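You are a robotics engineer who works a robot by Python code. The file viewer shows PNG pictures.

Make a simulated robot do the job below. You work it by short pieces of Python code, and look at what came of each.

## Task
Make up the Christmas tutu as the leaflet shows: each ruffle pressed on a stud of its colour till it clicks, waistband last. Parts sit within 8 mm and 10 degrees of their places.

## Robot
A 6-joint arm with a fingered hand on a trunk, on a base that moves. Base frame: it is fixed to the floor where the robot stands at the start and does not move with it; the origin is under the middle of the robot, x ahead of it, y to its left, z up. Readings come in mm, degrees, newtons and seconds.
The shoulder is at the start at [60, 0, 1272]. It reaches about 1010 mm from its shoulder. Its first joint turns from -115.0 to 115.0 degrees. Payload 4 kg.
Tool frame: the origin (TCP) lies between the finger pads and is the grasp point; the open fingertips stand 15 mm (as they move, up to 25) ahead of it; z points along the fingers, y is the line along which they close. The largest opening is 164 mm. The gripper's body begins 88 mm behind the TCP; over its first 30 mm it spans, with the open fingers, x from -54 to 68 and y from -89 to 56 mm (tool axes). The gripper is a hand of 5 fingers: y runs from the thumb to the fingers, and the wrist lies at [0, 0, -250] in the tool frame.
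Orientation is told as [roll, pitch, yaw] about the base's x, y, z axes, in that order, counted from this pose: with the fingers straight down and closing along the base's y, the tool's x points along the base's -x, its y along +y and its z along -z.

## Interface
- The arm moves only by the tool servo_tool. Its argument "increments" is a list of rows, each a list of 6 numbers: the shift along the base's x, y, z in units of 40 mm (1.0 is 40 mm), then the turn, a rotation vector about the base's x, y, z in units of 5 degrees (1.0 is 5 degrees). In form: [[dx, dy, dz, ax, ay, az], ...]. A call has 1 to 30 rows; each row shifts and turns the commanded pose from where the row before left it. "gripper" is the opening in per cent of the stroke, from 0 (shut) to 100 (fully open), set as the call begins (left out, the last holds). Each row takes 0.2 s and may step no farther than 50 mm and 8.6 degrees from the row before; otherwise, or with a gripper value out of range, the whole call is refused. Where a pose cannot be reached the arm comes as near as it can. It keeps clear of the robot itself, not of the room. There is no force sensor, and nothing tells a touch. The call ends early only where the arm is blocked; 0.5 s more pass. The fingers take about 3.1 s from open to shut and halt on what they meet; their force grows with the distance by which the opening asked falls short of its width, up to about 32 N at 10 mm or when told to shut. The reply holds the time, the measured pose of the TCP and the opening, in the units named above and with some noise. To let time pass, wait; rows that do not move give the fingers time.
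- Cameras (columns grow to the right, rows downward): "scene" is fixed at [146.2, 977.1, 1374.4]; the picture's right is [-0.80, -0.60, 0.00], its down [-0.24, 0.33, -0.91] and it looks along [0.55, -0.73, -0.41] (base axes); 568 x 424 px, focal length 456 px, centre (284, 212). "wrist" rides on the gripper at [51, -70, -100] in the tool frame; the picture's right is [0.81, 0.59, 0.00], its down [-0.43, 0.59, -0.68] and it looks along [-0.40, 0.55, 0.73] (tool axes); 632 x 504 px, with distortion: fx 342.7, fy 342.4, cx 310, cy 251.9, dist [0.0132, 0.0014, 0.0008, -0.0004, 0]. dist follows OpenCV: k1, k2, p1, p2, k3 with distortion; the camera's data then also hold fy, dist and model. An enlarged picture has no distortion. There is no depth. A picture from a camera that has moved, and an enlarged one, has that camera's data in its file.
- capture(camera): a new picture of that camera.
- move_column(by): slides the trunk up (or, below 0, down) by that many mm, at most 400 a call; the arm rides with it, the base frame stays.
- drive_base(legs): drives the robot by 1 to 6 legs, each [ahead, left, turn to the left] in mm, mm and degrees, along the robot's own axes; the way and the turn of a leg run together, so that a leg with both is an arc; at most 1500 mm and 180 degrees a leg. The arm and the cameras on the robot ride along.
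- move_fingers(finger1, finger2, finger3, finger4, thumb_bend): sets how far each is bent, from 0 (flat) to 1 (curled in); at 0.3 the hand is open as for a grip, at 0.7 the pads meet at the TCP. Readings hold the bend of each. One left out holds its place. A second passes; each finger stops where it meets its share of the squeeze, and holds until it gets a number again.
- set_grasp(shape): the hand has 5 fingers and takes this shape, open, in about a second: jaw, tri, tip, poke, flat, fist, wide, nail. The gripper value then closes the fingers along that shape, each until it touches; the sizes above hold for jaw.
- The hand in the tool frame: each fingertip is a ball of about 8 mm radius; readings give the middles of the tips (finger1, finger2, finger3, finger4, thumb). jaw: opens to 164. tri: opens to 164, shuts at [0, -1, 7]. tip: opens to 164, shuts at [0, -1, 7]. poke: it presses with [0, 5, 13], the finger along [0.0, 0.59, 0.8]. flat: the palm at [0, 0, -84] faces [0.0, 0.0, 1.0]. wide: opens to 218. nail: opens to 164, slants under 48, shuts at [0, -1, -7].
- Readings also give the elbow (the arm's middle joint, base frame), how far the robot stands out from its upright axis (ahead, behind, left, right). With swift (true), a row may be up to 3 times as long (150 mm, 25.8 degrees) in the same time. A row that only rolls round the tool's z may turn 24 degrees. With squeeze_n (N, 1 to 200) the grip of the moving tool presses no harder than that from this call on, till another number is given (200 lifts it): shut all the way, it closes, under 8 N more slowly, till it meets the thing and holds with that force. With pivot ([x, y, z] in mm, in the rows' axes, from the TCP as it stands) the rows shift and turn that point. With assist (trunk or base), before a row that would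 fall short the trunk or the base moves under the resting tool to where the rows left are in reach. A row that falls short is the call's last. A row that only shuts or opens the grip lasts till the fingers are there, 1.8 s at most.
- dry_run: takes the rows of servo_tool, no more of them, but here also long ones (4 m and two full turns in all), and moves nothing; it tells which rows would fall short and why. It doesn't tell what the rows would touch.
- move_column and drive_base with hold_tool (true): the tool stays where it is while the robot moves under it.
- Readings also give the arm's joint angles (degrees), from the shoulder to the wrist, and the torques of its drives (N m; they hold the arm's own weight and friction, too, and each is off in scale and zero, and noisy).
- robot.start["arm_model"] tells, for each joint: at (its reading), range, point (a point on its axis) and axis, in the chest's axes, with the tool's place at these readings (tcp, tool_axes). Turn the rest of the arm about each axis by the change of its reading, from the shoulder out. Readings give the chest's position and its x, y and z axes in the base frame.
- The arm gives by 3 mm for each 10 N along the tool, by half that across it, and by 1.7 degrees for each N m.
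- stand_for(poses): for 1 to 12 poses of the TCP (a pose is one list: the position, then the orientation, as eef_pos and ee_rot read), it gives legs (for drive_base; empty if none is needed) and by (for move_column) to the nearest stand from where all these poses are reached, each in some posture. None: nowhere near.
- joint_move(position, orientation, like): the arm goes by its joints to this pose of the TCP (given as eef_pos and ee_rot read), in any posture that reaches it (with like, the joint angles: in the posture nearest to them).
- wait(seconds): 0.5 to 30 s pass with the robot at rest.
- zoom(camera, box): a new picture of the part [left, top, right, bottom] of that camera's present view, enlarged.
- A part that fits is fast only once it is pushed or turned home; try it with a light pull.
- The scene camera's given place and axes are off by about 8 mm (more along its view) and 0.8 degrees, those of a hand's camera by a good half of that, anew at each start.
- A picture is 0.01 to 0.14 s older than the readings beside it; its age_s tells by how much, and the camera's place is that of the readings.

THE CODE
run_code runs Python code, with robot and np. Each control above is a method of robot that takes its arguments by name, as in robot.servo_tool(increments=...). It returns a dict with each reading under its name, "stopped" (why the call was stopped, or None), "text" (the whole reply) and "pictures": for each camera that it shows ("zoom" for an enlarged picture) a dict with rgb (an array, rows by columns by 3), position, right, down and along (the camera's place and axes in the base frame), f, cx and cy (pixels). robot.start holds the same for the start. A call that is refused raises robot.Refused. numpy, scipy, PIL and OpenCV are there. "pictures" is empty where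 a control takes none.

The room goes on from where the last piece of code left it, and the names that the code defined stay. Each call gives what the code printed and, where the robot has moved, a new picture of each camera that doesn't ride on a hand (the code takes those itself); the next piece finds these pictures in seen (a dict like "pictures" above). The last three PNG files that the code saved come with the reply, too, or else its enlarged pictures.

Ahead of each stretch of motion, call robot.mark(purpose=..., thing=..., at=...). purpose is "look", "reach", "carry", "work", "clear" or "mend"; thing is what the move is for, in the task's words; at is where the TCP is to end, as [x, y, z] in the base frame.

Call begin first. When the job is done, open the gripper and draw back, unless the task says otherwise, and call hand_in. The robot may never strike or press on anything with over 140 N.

Request:
begin()

```text
The code runs in /workdir/runs/start0.
time: 0.0
eef_pos: [496.2, -153.5, 1215.5]
ee_rot: [-0.1, 0.1, 0.0]
opening: 164.0
shape: jaw
bend: [0.3, 0.3, 0.3, 0.3, 0.3]
fingertips: [[84.8, -28.2, 6.7], [53.0, 73.0, 6.5], [-53.0, 72.3, 6.6], [-84.9, -28.3, 7.0], [0.1, -89.9, 6.8]]
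joint angles: [19.4, 7.4, 0.0, 109.9, 0.0, 62.7, -109.4]
joint torques: [0.3, -13.43, 1.2, -9.5, 0.06, 0.15, 0.07]
elbow: [139.8, -28.8, 1619.8]
trunk travel left (down, up): [-800.0, 190.0]
robot x, y, heading: [0.8, 2.9, 0.1]
stands out: [593.0, 308.0, 308.0, 308.0]
chest position: [1.3, -0.4, 1271.7]
chest axes: [[1.0, 0.0, -0.001], [0.0, 1.0, -0.0004], [0.001, 0.0004, 1.0]]
at 0 s; pictures: scene
```

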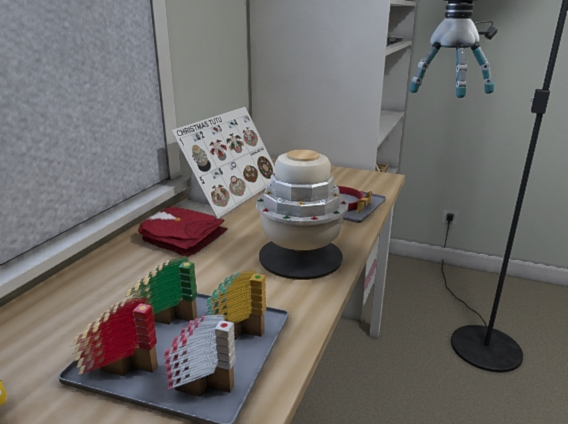

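```python
import numpy as np, json
from PIL import Image
print(robot.start.keys())
print(robot.start['arm_model'])
def save(p,name):
    Image.fromarray(p['rgb']).save(name)
z=robot.zoom(camera='scene',box=[165,100,285,220]); zp=z['pictures']['zoom']; print(zp['rgb'].shape,{k:v for k,v in zp.items() if k!='rgb'}); save(zp,'leaf.png')
z=robot.zoom(camera='scene',box=[240,140,400,290]); zp=z['pictures']['zoom']; save(zp,'form.png')
z=robot.zoom(camera='scene',box=[50,240,300,424]); zp=z['pictures']['zoom']; save(zp,'tray.png')
```

```text
dict_keys(['stopped', 'text', 'time', 'eef_pos', 'ee_rot', 'opening', 'shape', 'bend', 'fingertips', 'joint angles', 'joint torques', 'elbow', 'trunk travel left (down, up)', 'robot x, y, heading', 'stands out', 'chest position', 'chest axes', 'pictures', 'arm_model'])
{'at': [19.44, 7.4, 0.0, 109.93, -0.03, 62.67, -109.4], 'range': [[-112.0, 112.0], [-18.0, 155.0], [0.0, 0.0], [2.0, 147.0], [-164.0, 164.0], [-81.0, 81.0], [-172.0, 172.0]], 'point': [[58.8, -0.5, -99.6], [58.7, -0.5, 0.4], [71.5, -5.1, 105.3], [137.7, -28.6, 345.3], [262.9, -72.8, 320.6], [493.3, -154.0, 194.6], [493.4, -154.0, 124.6]], 'axis': [[0.001, 0.0004, -1.0], [0.3329, 0.943, 0.0007], [0.0, 0.0, 0.0], [0.3329, 0.943, 0.0007], [0.8382, -0.2956, -0.4584], [0.3326, 0.9431, 0.0002], [0.0009, -0.0001, -1.0]], 'slides': [False, False, False, False, False, False, False], 'tcp': [493.6, -154.1, -55.4], 'tool_axes': [[-1.0, 0.0005, -0.0009], [0.0005, 1.0, -0.0001], [0.0009, -0.0001, -1.0]]}
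(424, 568, 3) {'position': array([ 146.2,  977.1, 1374.4]), 'right': array([-0.7996, -0.6005,  0.    ]), 'down': array([-0.2449,  0.326 , -0.9131]), 'along': array([ 0.5483, -0.7301, -0.4077]), 'f': 1610.0, 'cx': 492.5, 'cy': 395.7, 'age_s': 0.03}
at 0 s; pictures: leaf.png, form.png, tray.png
```

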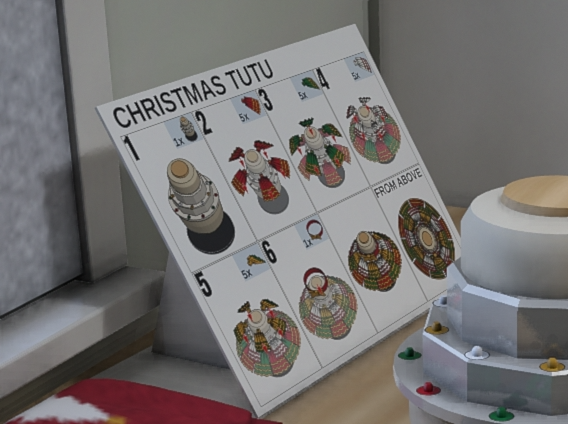

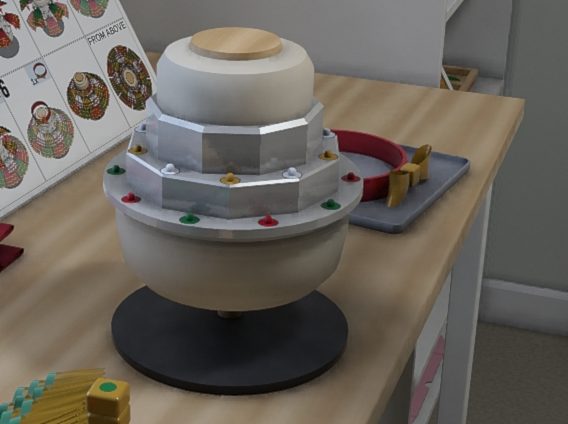

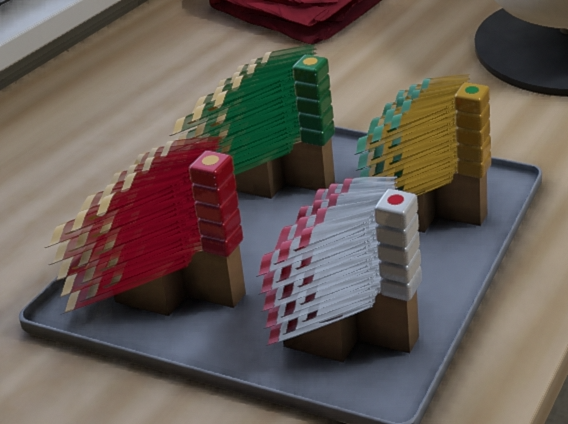

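```python
z=robot.zoom(camera='scene',box=[170,112,235,172]); save(z['pictures']['zoom'],'a.png')
z=robot.zoom(camera='scene',box=[205,150,280,215]); save(z['pictures']['zoom'],'b.png')
w=robot.capture(camera='wrist'); wp=w['pictures']['wrist']; save(wp,'c.png'); print({k:v for k,v in wp.items() if k!='rgb'})
```

```text
{'position': array([ 444.1, -223.7, 1313.7]), 'right': array([-0.8088,  0.5881, -0.001 ]), 'down': array([0.4318, 0.5951, 0.6777]), 'along': array([ 0.3991,  0.5478, -0.7353]), 'f': 342.7, 'cx': 310.0, 'cy': 251.9, 'fy': 342.4, 'dist': array([ 0.0132,  0.0014,  0.0008, -0.0004,  0.    ]), 'model': 'radial', 'age_s': 0.044}
at 0 s; pictures: a.png, b.png, c.png
```

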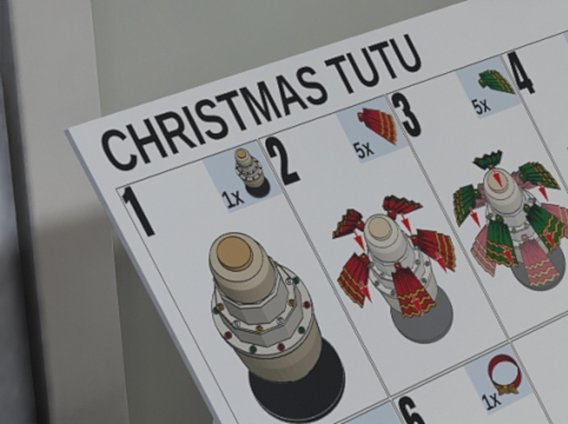

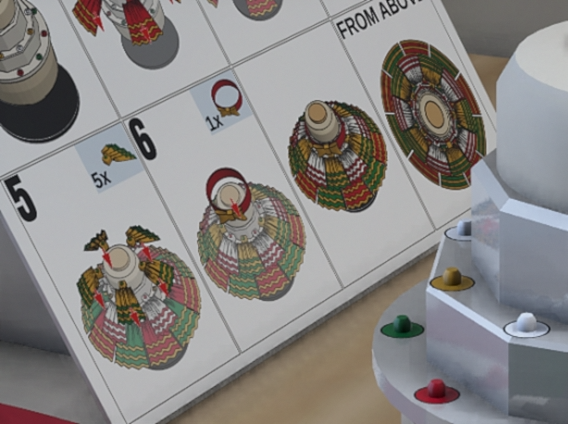

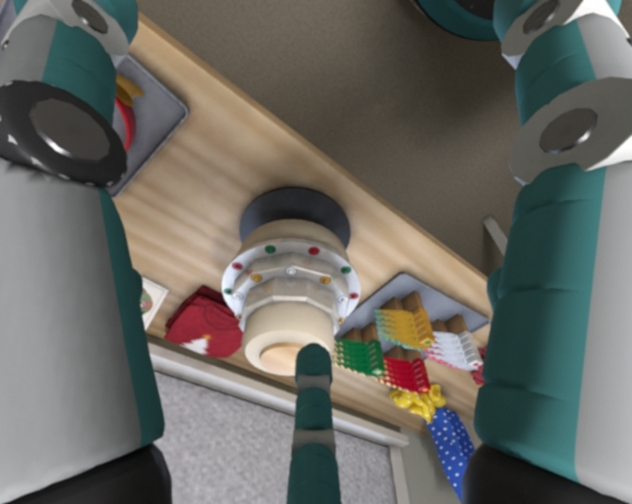

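```python
import cv2
from scipy.spatial.transform import Rotation as Rot
from scipy.optimize import least_squares
P={}
def zoom(cam,box,name,up=1):
    z=robot.zoom(camera=cam,box=[int(b) for b in box]); p=z['pictures']['zoom']; P[name]=p
    im=Image.fromarray(p['rgb'])
    if up!=1: im=im.resize((im.width*up,im.height*up),Image.LANCZOS)
    im.save(name+'.png'); return p
def ray(p,u,v):
    x=(u-p['cx'])/p['f']; y=(v-p['cy'])/p.get('fy',p['f'])
    if 'dist' in p and p['dist'] is not None:
        xy=cv2.undistortPoints(np.array([[[x,y]]],float),np.eye(3),np.array(p['dist'],float))[0,0]; x,y=xy
    d=np.array(p['right'])*x+np.array(p['down'])*y+np.array(p['along']); return np.array(p['position'],float),d/np.linalg.norm(d)
def proj(p,X):
    X=np.array(X,float)-p['position']; z=X@p['along']; x=X@p['right']/z; y=X@p['down']/z
    if 'dist' in p and p['dist'] is not None:
        k1,k2,p1,p2,k3=p['dist']; r2=x*x+y*y; c=1+k1*r2+k2*r2*r2+k3*r2**3
        x,y=x*c+2*p1*x*y+p2*(r2+2*x*x), y*c+p1*(r2+2*y*y)+2*p2*x*y
    return np.stack([p['cx']+p['f']*x,p['cy']+p.get('fy',p['f'])*y],-1)
def tri(*obs):
    A=np.zeros((3,3));b=np.zeros(3);rs=[]
    for p,u,v in obs:
        o,d=ray(p,u,v); M=np.eye(3)-np.outer(d,d); A+=M;b+=M@o; rs.append((o,M))
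    X=np.linalg.solve(A,b); return X,[round(float(np.linalg.norm(M@(X-o))),1) for o,M in rs]
def onz(p,u,v,z):
    o,d=ray(p,u,v); return o+d*(z-o[2])/d[2]
np.set_printoptions(precision=1,suppress=True,linewidth=160)
zoom('wrist',[205,215,385,385],'w0form')
zoom('wrist',[325,270,495,410],'w0tray')
zoom('scene',[250,145,355,235],'s0form')
for k in P: print(k,{a:v for a,v in P[k].items() if a!='rgb'},P[k]['rgb'].shape)
```

```text
w0form {'position': array([ 444.1, -223.7, 1313.7]), 'right': array([-0.8,  0.6, -0. ]), 'down': array([0.4, 0.6, 0.7]), 'along': array([ 0.4,  0.5, -0.7]), 'f': 1018.0, 'cx': 360.3, 'cy': 109.7, 'age_s': 0.044} (504, 632, 3)
w0tray {'position': array([ 444.1, -223.7, 1313.7]), 'right': array([-0.8,  0.6, -0. ]), 'down': array([0.4, 0.6, 0.7]), 'along': array([ 0.4,  0.5, -0.7]), 'f': 1238.1, 'cx': -44.3, 'cy': -65.1, 'age_s': 0.044} (504, 632, 3)
s0form {'position': array([ 146.2,  977.1, 1374.4]), 'right': array([-0.8, -0.6,  0. ]), 'down': array([-0.2,  0.3, -0.9]), 'along': array([ 0.5, -0.7, -0.4]), 'f': 2146.7, 'cx': 196.8, 'cy': 315.6, 'age_s': 0.03} (424, 568, 3)
at 0 s; pictures: w0form.png, w0tray.png, s0form.png
```

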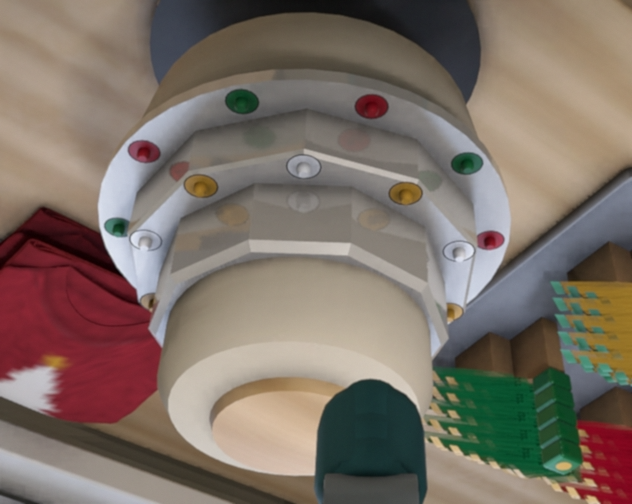

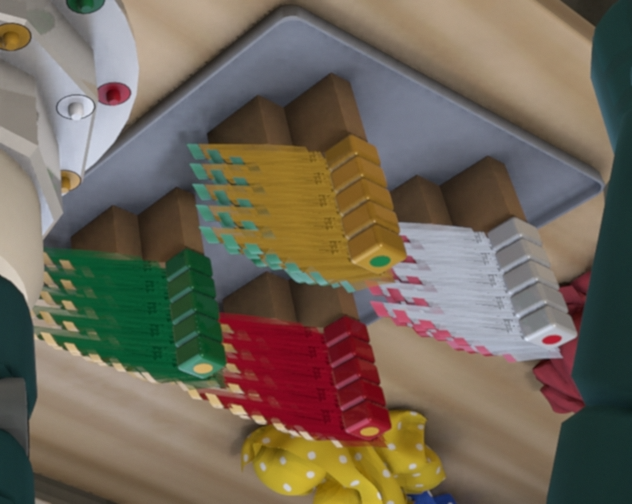

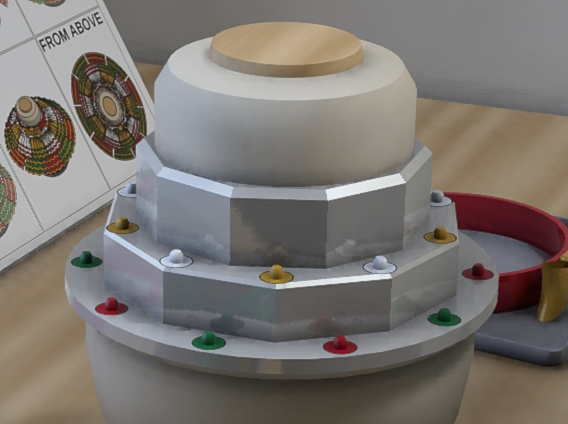

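```python
zoom('scene',[65,280,175,385],'s0red',2)
zoom('scene',[155,300,255,405],'s0white',2)
zoom('scene',[120,245,280,345],'s0gy',2)
```

```text
at 0 s; pictures: s0red.png, s0white.png, s0gy.png
```

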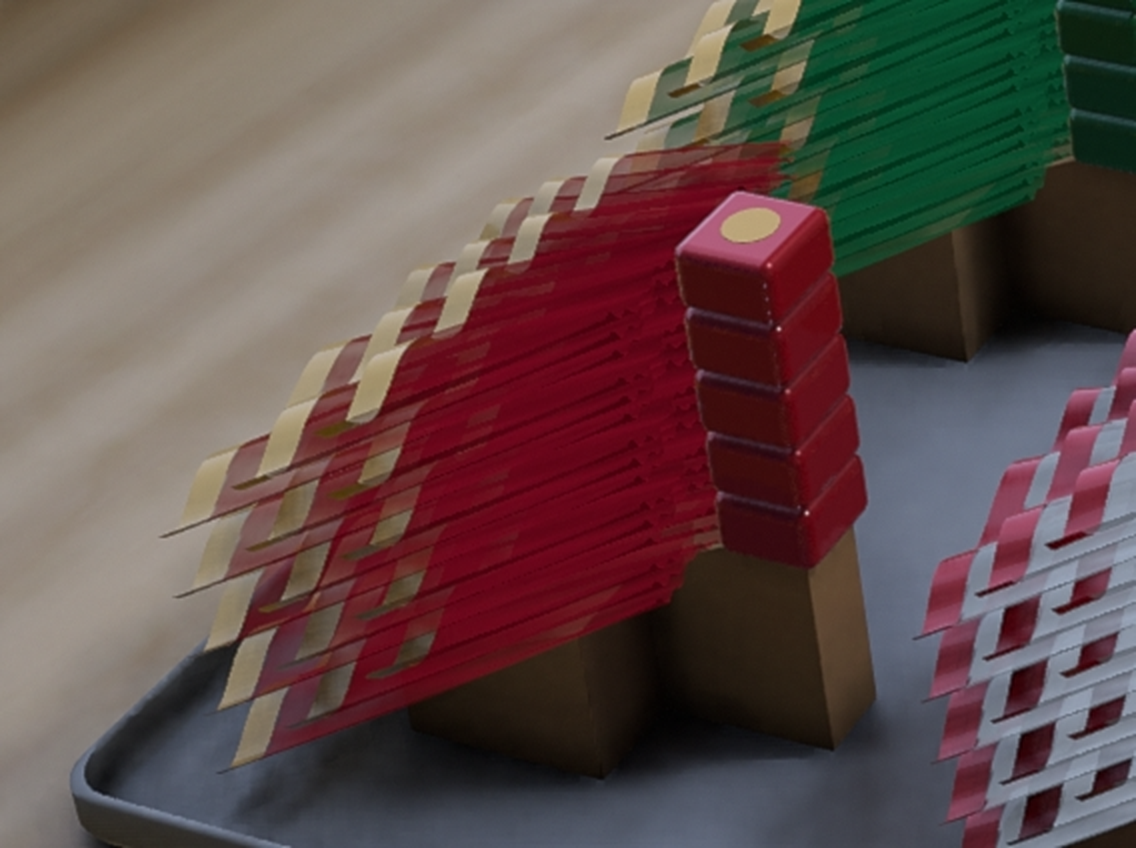

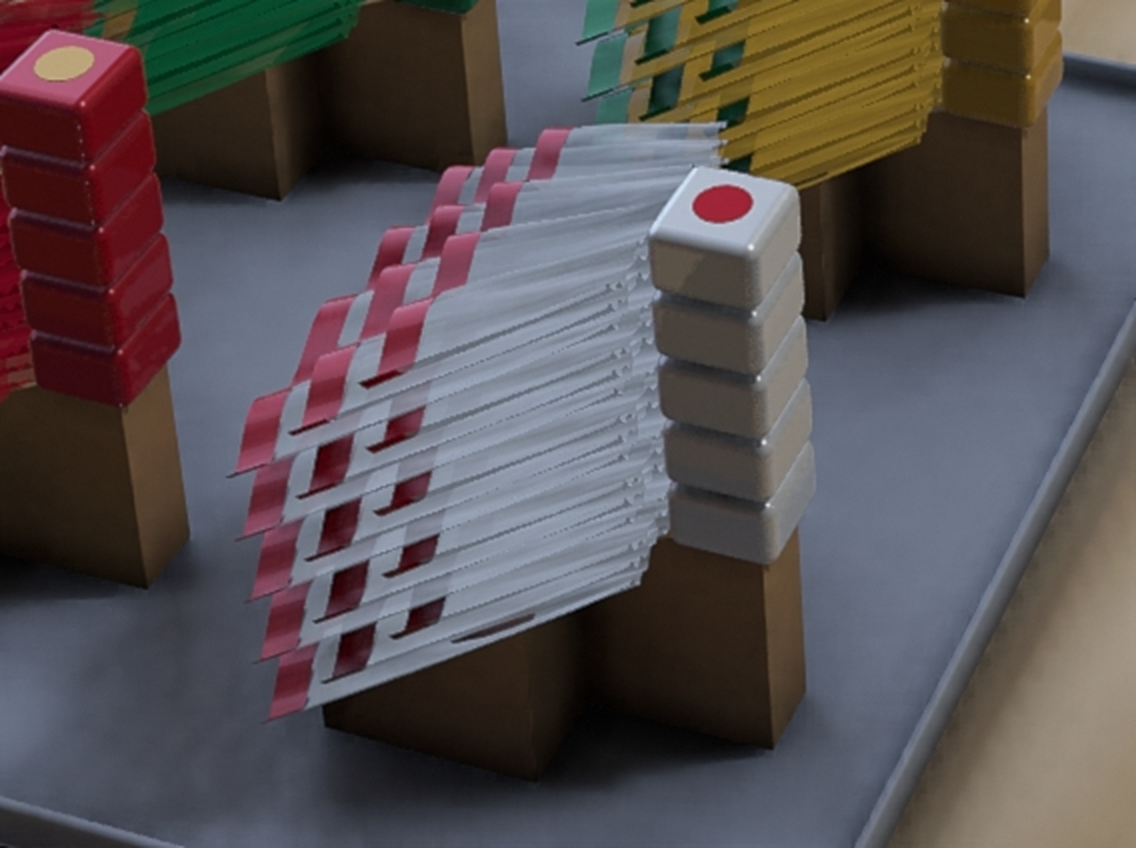

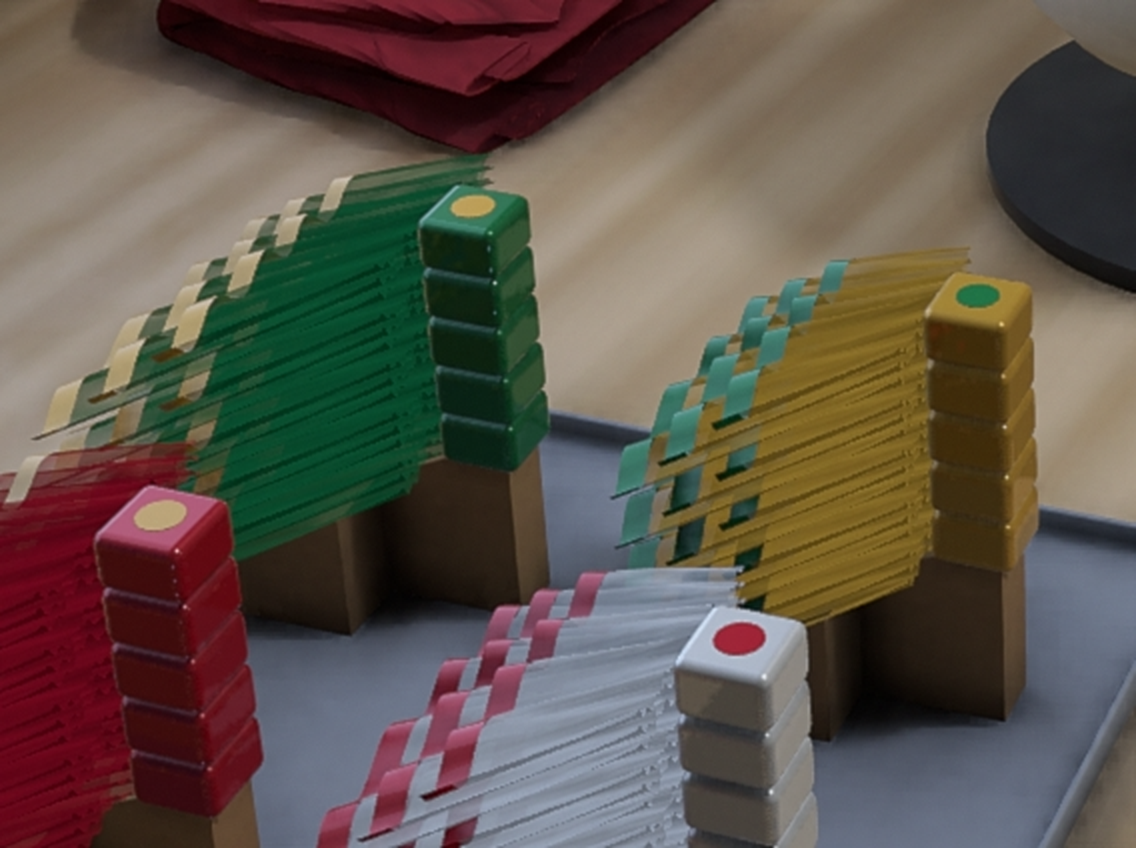

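```python
S=P['s0gy'];W=P['w0tray']
dots={}
for n,s,w in [('red',(160,514),(369,431)),('white',(739,638),(551,339)),('green',(473,206),(203,368)),('gold',(978,295),(380,261))]:
    X,r=tri((S,s[0]/2-.25,s[1]/2-.25),(W,*w)); dots[n]=X; print(n,X,r)
Sf=P['s0form'];Wf=P['w0form']
print('top',tri((Sf,287,42),(Wf,295,432)))
sl=[(86,260),(111,307),(208,342),(340,346),(444,318),(477,272)]
wl=[(119,227),(144,151),(241,101),(371,106),(467,163),(490,240)]
for i,s in enumerate(sl):
    for j,w in enumerate(wl):
        if (i+j)%2==0:
            X,r=tri((Sf,*s),(Wf,*w))
            if r[0]<12: print(i,j,X,r)
```

```text
red [705.6 618.1 919.4] [4.1, 4.1]
white [565.  569.4 918.9] [5.2, 5.2]
green [757.4 475.9 917.2] [3.4, 3.4]
gold [616.5 426.9 916.8] [4.4, 4.4]
top (array([ 733.1,  119. , 1059.6]), [1.5, 1.5])
3 5 [651.8 184.7 937.3] [3.5, 3.5]
4 4 [629.7 124.2 936.3] [3.6, 3.6]
5 3 [647.4  61.3 935.5] [3.5, 3.5]
5 5 [617.9 133.7 976. ] [8.2, 8.2]
at 0 s; pictures: none, as the robot has not moved
```

```python
def corr(p,c):
    q=dict(p); R=Rot.from_rotvec(np.radians(c[3:6])).as_matrix()
    q['position']=np.array(p['position'])+c[:3]
    for k in('right','down','along'): q[k]=R@np.array(p[k])
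    return q
su=[(128,190),(122,227),(175,261),(277,275),(379,266),(440,237),(438,200)]
wu=[(150,302),(145,240),(201,186),(303,167),(405,193),(458,251),(452,313)]
def stud(m,tier,k):
    cx,cy,r1,z1,r2,z2,ph=m
    if tier==0: a=np.radians(ph+36*k); return np.array([cx+r1*np.cos(a),cy+r1*np.sin(a),z1])
    a=np.radians(ph+36*k+18); return np.array([cx+r2*np.cos(a),cy+r2*np.sin(a),z2])
# lower k: 0 = green at ~180
dobs=[('red',(160,514),(369,431)),('white',(739,638),(551,339)),('green',(473,206),(203,368)),('gold',(978,295),(380,261))]
def res(x,show=False):
    m=x[:7];cs=x[7:13];cw=x[13:19];r=[]
    s=corr(Sf,cs);w=corr(Wf,cw)
    for i,uv in enumerate(sl): r+=list((proj(s,stud(m,0,i-4))-uv)/1.5)
    for j,uv in enumerate(wl): r+=list((proj(w,stud(m,0,4-j))-uv)/1.5)
    for i,uv in enumerate(su): r+=list((proj(s,stud(m,1,i-5))-uv)/(1.5 if 0<i<6 else 8))
    for j,uv in enumerate(wu): r+=list((proj(w,stud(m,1,4-j))-uv)/(1.5 if 0<j<6 else 8))
    s=corr(S,cs);w=corr(W,cw)
    for i,(n,a,b) in enumerate(dobs):
        X=[x[19+2*i],x[20+2*i],x[27]]
        r+=list((proj(s,X)-np.array(a)/2+.25)/1.)+list((proj(w,X)-b)/1.)
    r+=list(cs[:3]/6)+list(cs[3:]/.6)+list(cw[:3]/3)+list(cw[3:]/.35)
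    return np.array(r)
x0=np.r_[733,120,102,936,85,970,180,np.zeros(12),np.concatenate([dots[n][:2] for n,_,_ in dobs]),918]
f=least_squares(res,x0); print(f.x); print(res(f.x))
fit0=f.x.copy()
zoom('scene',[400,0,510,105],'s0hand',2)
zoom('scene',[325,175,400,230],'s0band',2)
zoom('wrist',[85,40,205,200],'w0band',1)
```

```text
[731.3 108.4 103.5 942.8  85.4 973.1 177.   -5.6  -1.5   1.3  -0.5   0.1  -0.1   1.4   0.4  -0.3  -0.1  -0.2  -0.4 709.4 607.5 568.3 558.5 759.3 464.6 618.3
 415.3 919. ]
[-0.3  0.3 -0.2  0.2  0.3 -0.4 -0.1 -0.1 -0.   0.1  0.2  0.5 -0.3  0.3 -0.4  0.3  0.3  0.2  0.2  0.1 -0.2 -0.  -0.5 -0.1  0.5  0.1 -0.1 -0.2  0.6 -0.7 -0.5
  0.6  0.3  0.2 -0.3 -0.5 -0.3 -0.   0.6 -0.   0.3  0.1 -0.3 -0.1  0.3 -0.5  0.2 -0.   0.3 -0.2 -0.5 -0.2  0.   0.2 -0.2 -0.2  0.1  0.1 -0.1  0.2 -0.1 -0.2
  0.1 -0.1  0.1 -0.1  0.   0.1 -0.9 -0.3  0.2 -0.8  0.2 -0.1  0.5  0.1 -0.1 -0.3 -0.7 -1.1]
at 0 s; pictures: s0hand.png, s0band.png, w0band.png
```

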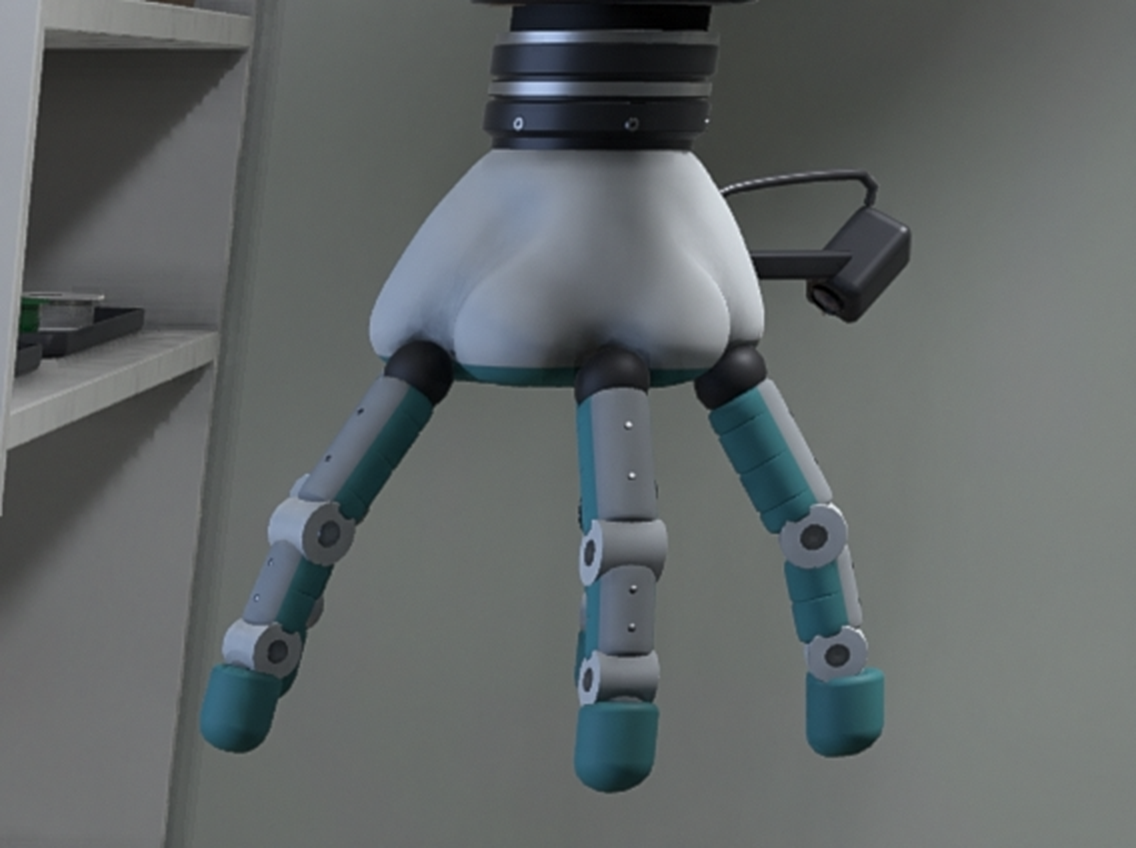

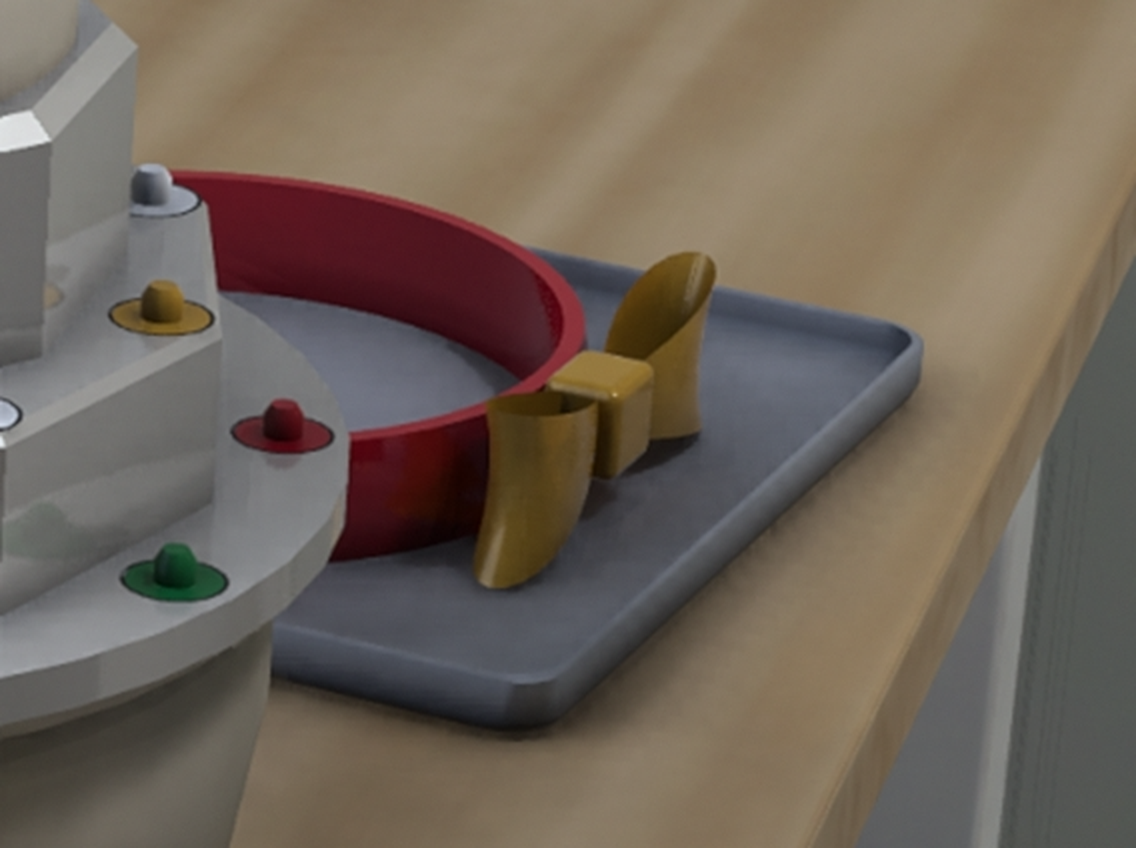

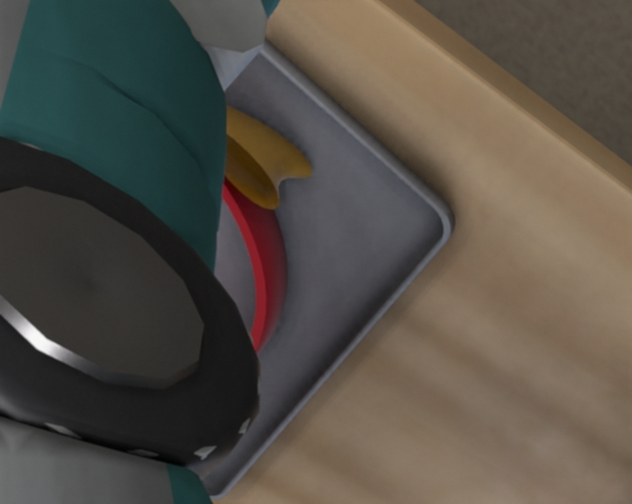

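```python
cs=fit0[7:13];cw=fit0[13:19]
def sc(name): return corr(P[name],cs)
def h(uv): return (uv[0]/2-.25,uv[1]/2-.25)
def vert(p,uv,xy):
    o,d=ray(p,*uv); t=((np.array(xy)-o[:2])@d[:2])/(d[:2]@d[:2]); return o+t*d
for nm,cor,bot,rack in [('s0red',[(738,190),(830,207),(768,266),(674,248)],(808,568),(832,749)),('s0white',[(698,165),(801,185),(752,254),(647,232)],(768,564),(772,748))]:
    p=sc(nm); C=np.array([onz(p,*h(c),919) for c in cor]); print(C)
    for i in range(4):
        d=C[(i+1)%4]-C[i]; print(round(np.linalg.norm(d),1),round(np.degrees(np.arctan2(d[1],d[0])),1))
    print('bot',vert(p,h(bot),C[2,:2]),'rack',vert(p,h(rack),C[2,:2]))
s0=corr(robot.start['pictures']['scene'],cs); w0=corr(wp,cw)
print('tray corner',tri((sc('s0band'),*h((528,680))),(corr(P['w0band'],cw),452,222)))
print('top',tri((sc('s0form'),287,42),(corr(Wf,cw),295,432)))
```

```text
[[721.3 601.5 919. ]
 [701.  593.7 919. ]
 [694.5 614.4 919. ]
 [714.9 622.3 919. ]]
21.8 -158.9
21.7 107.3
21.8 21.0
21.7 -72.9
bot [694.8 614.9 841.3] rack [695.  615.2 791.6]
[[580.5 552.7 919. ]
 [559.8 545.  919. ]
 [552.8 566.4 919. ]
 [573.7 573.9 919. ]]
22.1 -159.5
22.5 107.9
22.1 19.7
22.3 -72.2
bot [552.9 566.5 841.9] rack [553.8 567.4 793.1]
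tray corner (array([ 708.7, -177. ,  795.8]), [1.2, 1.2])
top (array([ 730.2,  108.3, 1065.3]), [0.5, 0.5])
at 0 s; pictures: none, as the robot has not moved
```

```python
zt=786
for uv in [(405,176),(292,423),(340,315),(170,210),(0,310)]: print(uv,onz(s0,*uv,zt))
for uv in [(140,12),(487,277)]: print('w',uv,onz(w0,*uv,zt))
# form profile from silhouette in scene zoom
p=sc('s0form'); c=fit0[:2]
def prof(u,v):
    o,d=ray(p,u,v); t=((c-o[:2])@d[:2])/(d[:2]@d[:2]); X=o+t*d; return round(np.linalg.norm(X[:2]-c),1),round(X[2],1)
for uv in [(210,40),(363,47),(170,60),(402,65),(155,88),(417,92),(155,140),(416,143),(136,143),(432,153),(65,275),(499,285)]: print(uv,prof(*uv))
# upper wall front corners
ph=fit0[6]
for uv in [(231,197),(231,264),(327,200),(327,266),(275,288),(275,341),(164,274),(164,326)]:
    o,d=ray(p,*uv); out=[]
    for z in (fit0[3],fit0[5],1000,1005):
        X=onz(p,*uv,z); out.append((round(z),round(np.linalg.norm(X[:2]-c),1),round(np.degrees(np.arctan2(*(X[:2]-c)[::-1])),1)))
    print(uv,out)
zoom('scene',[290,170,450,400],'s0under',2)
zoom('scene',[0,200,284,424],'s0left',2)
```

```text
(405, 176) [ 774. -671.  786.]
(292, 423) [439.1 549.7 786. ]
(340, 315) [520.6 263.2 786. ]
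(170, 210) [1241.9  113.1  786. ]
(0, 310) [1110.3  690.2  786. ]
w (140, 12) [ 664.8 -293.6  786. ]
w (487, 277) [463.3 460.5 786. ]
(210, 40) (np.float64(38.2), np.float64(1066.3))
(363, 47) (np.float64(39.0), np.float64(1064.1))
(170, 60) (np.float64(58.4), np.float64(1055.9))
(402, 65) (np.float64(59.0), np.float64(1055.7))
(155, 88) (np.float64(66.0), np.float64(1041.3))
(417, 92) (np.float64(67.2), np.float64(1041.9))
(155, 140) (np.float64(66.1), np.float64(1013.3))
(416, 143) (np.float64(68.0), np.float64(1014.7))
(136, 143) (np.float64(75.9), np.float64(1012.0))
(432, 153) (np.float64(76.4), np.float64(1009.9))
(65, 275) (np.float64(113.6), np.float64(940.3))
(499, 285) (np.float64(114.8), np.float64(940.4))
(231, 197) [(943, np.float64(106.9), np.float64(-39.9)), (973, np.float64(35.0), np.float64(-4.9)), (1000, np.float64(55.6), np.float64(97.2)), (1005, np.float64(67.6), np.float64(102.6))]
(231, 264) [(943, np.float64(26.2), np.float64(29.7)), (973, np.float64(75.5), np.float64(105.5)), (1000, np.float64(138.8), np.float64(114.8)), (1005, np.float64(150.7), np.float64(115.7))]
(327, 200) [(943, np.float64(104.5), np.float64(-70.0)), (973, np.float64(31.6), np.float64(-104.8)), (1000, np.float64(55.5), np.float64(148.0)), (1005, np.float64(67.8), np.float64(143.2))]
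(327, 266) [(943, np.float64(24.7), np.float64(-140.3)), (973, np.float64(74.9), np.float64(142.1)), (1000, np.float64(138.3), np.float64(133.2)), (1005, np.float64(150.3), np.float64(132.3))]
(275, 288) [(943, np.float64(29.2), np.float64(119.3)), (973, np.float64(100.5), np.float64(122.9)), (1000, np.float64(163.9), np.float64(123.5)), (1005, np.float64(175.7), np.float64(123.6))]
(275, 341) [(943, np.float64(95.2), np.float64(123.2)), (973, np.float64(162.0), np.float64(123.7)), (1000, np.float64(221.3), np.float64(123.9)), (1005, np.float64(232.4), np.float64(123.9))]
(164, 274) [(943, np.float64(62.3), np.float64(47.0)), (973, np.float64(103.1), np.float64(91.0)), (1000, np.float64(159.6), np.float64(105.0)), (1005, np.float64(170.7), np.float64(106.5))]
(164, 326) [(943, np.float64(98.5), np.float64(89.0)), (973, np.float64(157.4), np.float64(104.6)), (1000, np.float64(214.3), np.float64(111.0)), (1005, np.float64(225.0), np.float64(111.8))]
at 0 s; pictures: s0under.png, s0left.png
```

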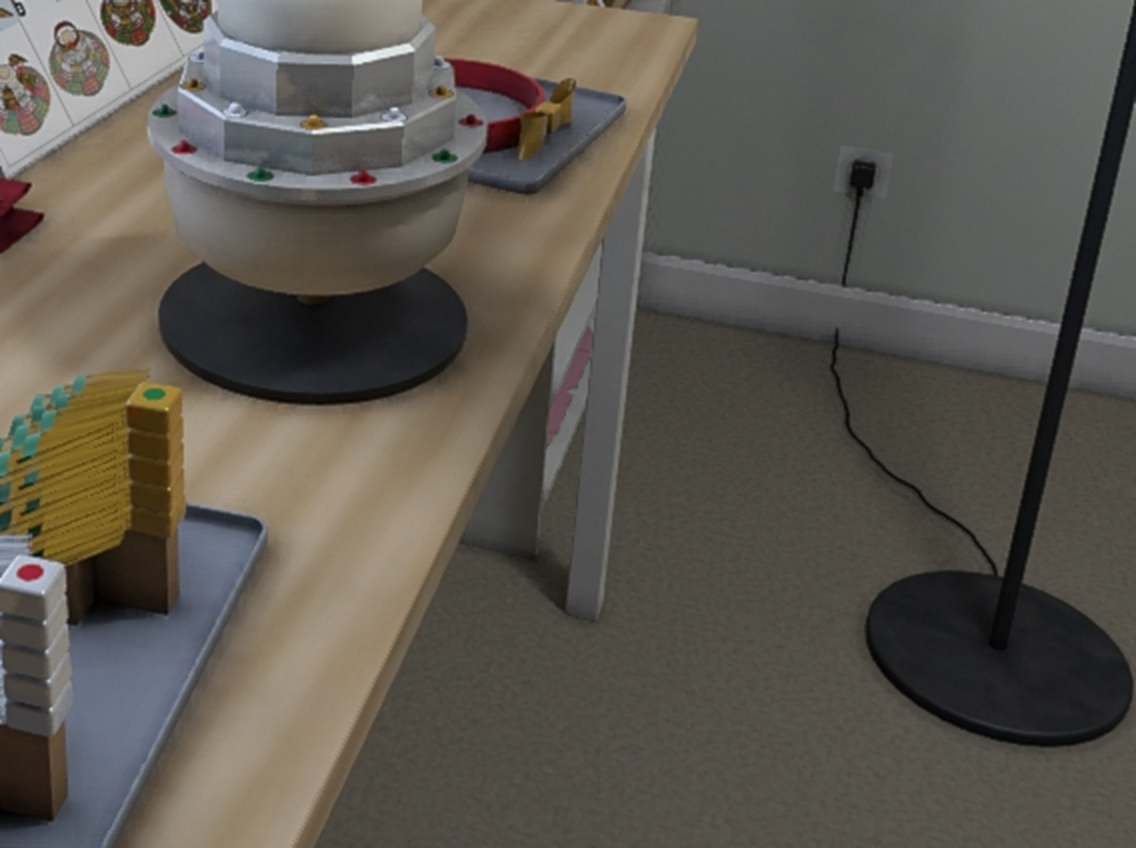

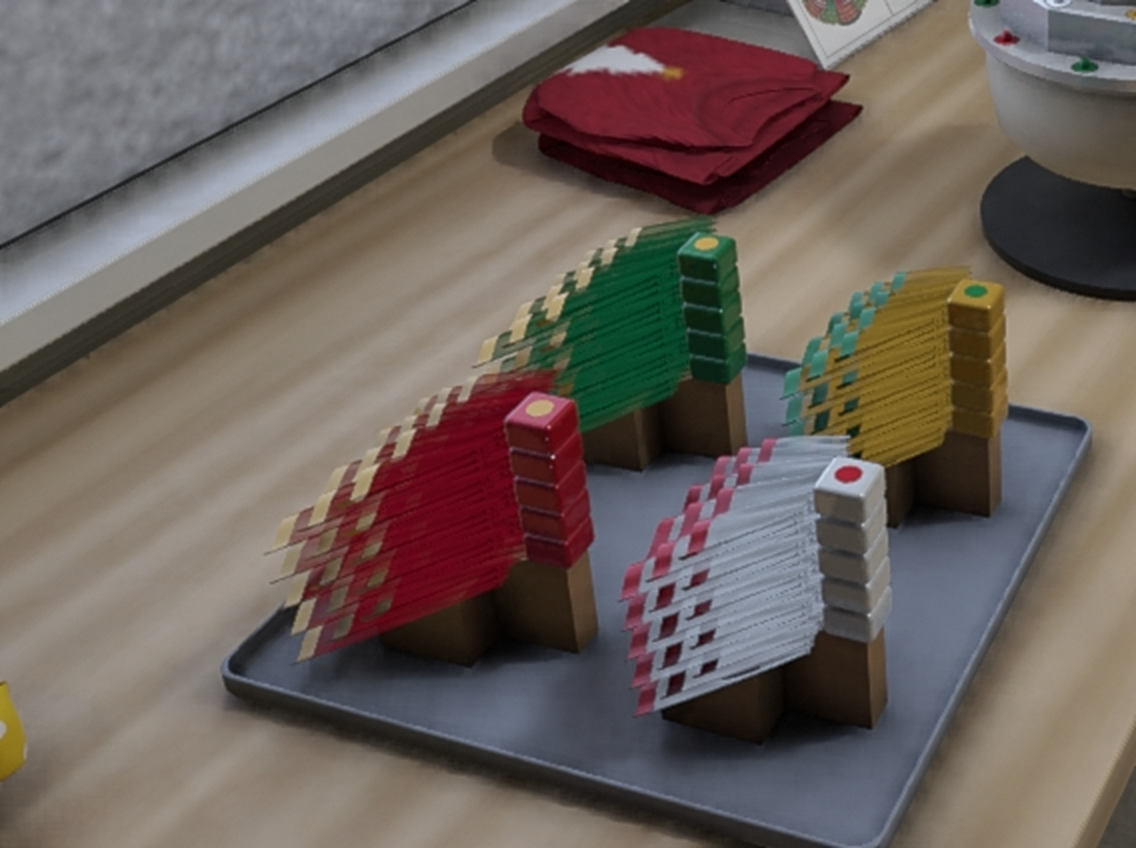

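```python
am=robot.start['arm_model']
AT=np.array(am['at']);PT=np.array(am['point']);AX=np.array(am['axis']);RG=np.array(am['range'])
T0=np.array(am['tcp']);R0=np.array(am['tool_axes']).T
JI=[0,1,3,4,5,6]
def fk(q,full=False):
    R=np.eye(3);t=np.zeros(3);pts=[];axs=[]
    for i in JI:
        a=AX[i]/np.linalg.norm(AX[i]); pts.append(R@PT[i]+t); axs.append(R@a)
        Ri=Rot.from_rotvec(a*np.radians(q[i]-AT[i])).as_matrix()
        t=t+R@(PT[i]-Ri@PT[i]); R=R@Ri
    if full: return R@T0+t,R@R0,np.array(pts),np.array(axs)
    return R@T0+t,R@R0
def Rz(a): return Rot.from_euler('z',a,degrees=True).as_matrix()
def Ry(a): return Rot.from_euler('y',a,degrees=True).as_matrix()
RD=np.diag([-1.,1,-1])
def R_from_rpy(e): return Rot.from_euler('xyz',e,degrees=True).as_matrix()@RD
def rpy(R): return Rot.from_matrix(R@RD).as_euler('xyz',degrees=True)
# analytic IK
SH=np.array([58.75,-0.5,0.4])
e=PT[3]-SH; w=PT[5]-PT[3]
L1=np.linalg.norm(e);L2=np.linalg.norm(w)
a1=np.degrees(np.arctan2(np.hypot(*e[:2]),e[2]));a2=np.degrees(np.arctan2(np.hypot(*w[:2]),w[2]))
off2=a1-AT[1]; off4=(a2-a1)-AT[3]
fa=np.degrees(np.arctan2(np.hypot(*AX[4][:2]),AX[4][2])); print(L1,L2,off2,off4,fa,AT[1]+AT[3])
def ik(p,R,stand):
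    bx,by,hd,cz=stand
    Rb=Rz(hd); p=Rb.T@(np.array(p)-[bx,by,cz]); R=Rb.T@R
    wv=p-250*R[:,2]-SH; az=np.degrees(np.arctan2(wv[1],wv[0])); rr=np.hypot(*wv[:2]); d=np.linalg.norm(wv)
    c=(d*d-L1*L1-L2*L2)/(2*L1*L2)
    if abs(c)>1: return []
    el=np.arccos(c); t1=np.arctan2(rr,wv[2])-np.arctan2(L2*np.sin(el),L1+L2*np.cos(el))
    q1=-az;q2=np.degrees(t1)-off2;q4=np.degrees(el)-off4
    F=Rz(az)@Ry(q2+q4)  # z along forearm
    M=F.T@R
    out=[]
    for sgn in(1,-1):
        b=sgn*np.arccos(np.clip(M[2,2],-1,1)); a=np.arctan2(sgn*M[1,2],sgn*M[0,2]); g=np.arctan2(sgn*M[2,1],-sgn*M[2,0])
        out.append(np.array([q1,q2,0,q4,np.degrees(a),np.degrees(b),(np.degrees(g)+G0+180)%360-180]))
    return out
G0=0
st=(1.3,-.4,0,1271.7)
s=ik([496.2,-153.5,1215.5],RD,st)[0]; G0=round((AT[6]-s[6])/90)*90; print(s,G0, ik([496.2,-153.5,1215.5],RD,st))
q=np.array([-20,40,0,70,30,50,60.]); p_,R_=fk(q); print(ik(p_+[1.3,-.4,1271.7],R_,st))
```

```text
354.9348144378063 406.0628153377258 6.256724746192591 -11.801718534853293 117.28259318675177 117.33000000000001
[ 19.3   7.6   0.  109.8   0.   62.6 -19.3] -90 [array([  19.3,    7.6,    0. ,  109.8,    0. ,   62.6, -109.3]), array([  19.3,    7.6,    0. ,  109.8, -180. ,  -62.6,   70.7])]
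[array([-20. ,  40. ,   0. ,  70. ,  30. ,  49.9,  60. ]), array([ -20. ,   40. ,    0. ,   70. , -150. ,  -49.9, -120. ])]
at 0 s; pictures: none, as the robot has not moved
```

```python
def Rgrasp(az,th,roll=0):
    er=np.array([np.cos(np.radians(az)),np.sin(np.radians(az)),0]);ez=np.array([0,0,1.])
    c,s=np.cos(np.radians(th)),np.sin(np.radians(th))
    z=-(c*ez+s*er); y=c*er-s*ez; x=np.cross(y,z)
    return np.stack([x,y,z],1)@Rz(roll)
M=fit0[:7].copy()
stacks={n:np.r_[fit0[19+2*i:21+2*i]] for i,(n,_,_) in enumerate(dobs)}
def margin(q):
    m=np.minimum(q-RG[:,0],RG[:,1]-q); return m[[0,1,3,5]].min()
def poses(th):
    L=[]
    for n,xy in stacks.items():
        for z in(850,960): L.append((np.r_[xy,z],Rgrasp(19,th)))
    for t in(0,1):
        for k in range(10):
            az=M[6]+36*k+18*t
            for dz in(10,90): L.append((stud(M,t,k)+[0,0,dz],Rgrasp(az,th)))
    return L
n15=np.array([np.cos(np.radians(15.3)),np.sin(np.radians(15.3))]);t15=np.array([-n15[1],n15[0]])
for th in(15,20,25,30,35):
    L=poses(th)
    for dist in (400,330,280,230):
        best=(-99,)
        for tt in range(-100,400,50):
            for cz in (1270,1320,1370,1420,1460):
                b=n15*(568-dist)+t15*tt
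                mm=99
                for p,R in L:
                    s=ik(p,R,(b[0],b[1],15,cz))
                    mm=min(mm,margin(s[0]) if s else -50)
                    if mm<best[0]: break
                if mm>best[0]: best=(round(mm,1),b,tt,cz)
        print(th,dist,best)
```

```text
15 400 (np.float64(-2.8), array([122.5, 189. ]), 150, 1270)
15 330 (np.float64(16.2), array([176.8, 255.7]), 200, 1460)
15 280 (np.float64(17.5), array([211.8, 317.1]), 250, 1460)
15 230 (np.float64(17.0), array([246.9, 378.6]), 300, 1460)
20 400 (-50, array([188.4, -52.1]), -100, 1270)
20 330 (np.float64(6.0), array([190. , 207.5]), 150, 1370)
20 280 (np.float64(9.7), array([225. , 268.9]), 200, 1460)
20 230 (np.float64(9.4), array([260.1, 330.3]), 250, 1460)
25 400 (-50, array([188.4, -52.1]), -100, 1270)
25 330 (np.float64(-3.1), array([190. , 207.5]), 150, 1320)
25 280 (np.float64(6.9), array([225. , 268.9]), 200, 1460)
25 230 (np.float64(6.6), array([260.1, 330.3]), 250, 1460)
30 400 (-50, array([188.4, -52.1]), -100, 1270)
30 330 (np.float64(-14.8), array([190. , 207.5]), 150, 1270)
30 280 (np.float64(-3.0), array([225. , 268.9]), 200, 1420)
30 230 (np.float64(0.3), array([273.2, 282.1]), 200, 1460)
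35 400 (-50, array([188.4, -52.1]), -100, 1270)
35 330 (-50, array([256. , -33.7]), -100, 1270)
35 280 (np.float64(-9.6), array([238.2, 220.7]), 150, 1370)
35 230 (np.float64(-4.9), array([273.2, 282.1]), 200, 1420)
at 0 s; pictures: none, as the robot has not moved
```

```python
robot.mark(purpose='reach',thing='red ruffle (shape the hand)',at=[709,607,960])
r=robot.set_grasp(shape='poke'); print(r['text'])
zoom('scene',[400,0,510,105],'s1hand',2)
w=robot.capture(camera='wrist'); save(w['pictures']['wrist'],'c.png')
```

```text
time: 1.6
eef_pos: [496.6, -153.7, 1215.8]
ee_rot: [-0.1, 0.1, 0.0]
opening: 0.0
shape: poke
bend: [0.75, 0.76, 0.75, 0.76, 0.8]
fingertips: [[23.7, -7.7, -30.2], [14.6, 19.9, -30.2], [-15.6, 21.0, -29.5], [-23.6, -7.7, -30.1], [-0.7, 2.3, 5.6]]
joint angles: [19.4, 7.5, 0.0, 109.8, -0.1, 62.8, -109.4]
joint torques: [0.2, -13.53, 1.08, -9.46, 0.04, 0.15, 0.07]
elbow: [138.6, -26.4, 1618.6]
trunk travel left (down, up): [-800.0, 190.0]
robot x, y, heading: [0.8, 2.9, 0.1]
stands out: [581.0, 308.0, 308.0, 308.0]
chest position: [1.3, -0.4, 1271.7]
chest axes: [[1.0, 0.0, -0.001], [0.0, 1.0, -0.0004], [0.001, 0.0004, 1.0]]
at 2 s; pictures: scene, s1hand.png, c.png
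```

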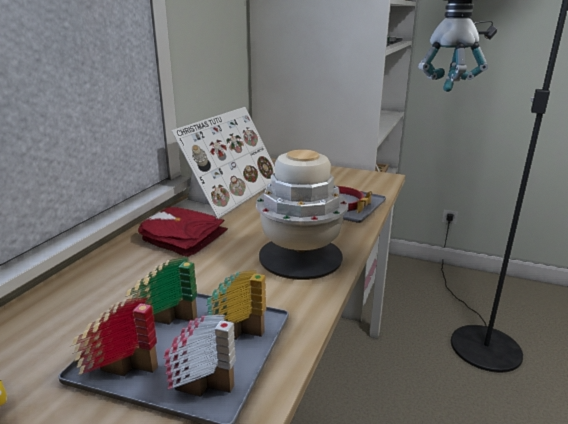

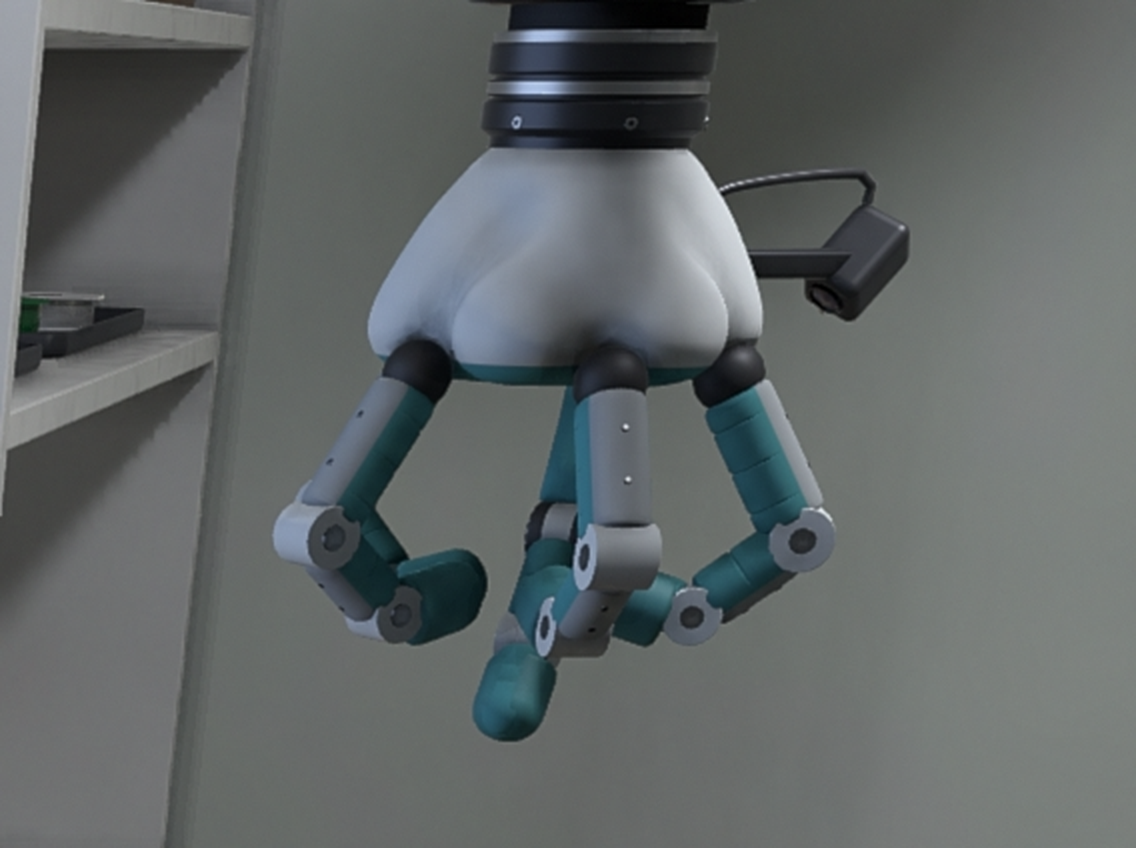

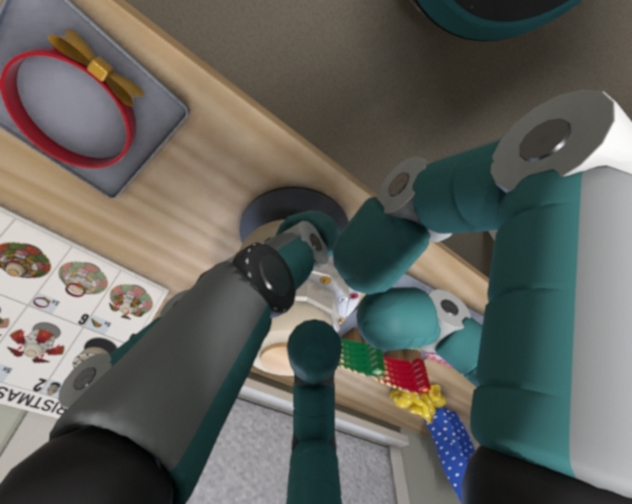

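```python
wp1=w['pictures']['wrist']
p=zoom('wrist',[0,205,170,420],'w1leaf'); Image.fromarray(p['rgb']).rotate(200,expand=True,resample=Image.BICUBIC).resize((1300,1150)).save('w1leaf.png')
zoom('wrist',[0,10,195,200],'w1band',2)
p=zoom('scene',[170,102,280,220],'sleaf')
src=np.float32([proj(p,ray(robot.start['pictures']['scene'],u,v)[0]+1000*ray(robot.start['pictures']['scene'],u,v)[1]) for u,v in [(171.5,129.5),(245.5,107),(279,183),(218,218)]])
H=cv2.getPerspectiveTransform(src,np.float32([[0,0],[1400,0],[1400,1000],[0,1000]]))
Image.fromarray(cv2.warpPerspective(p['rgb'],H,(1400,1000),flags=cv2.INTER_CUBIC)).save('leafrect.png')
```

```text
at 2 s; pictures: w1band.png, sleaf.png, leafrect.png
```

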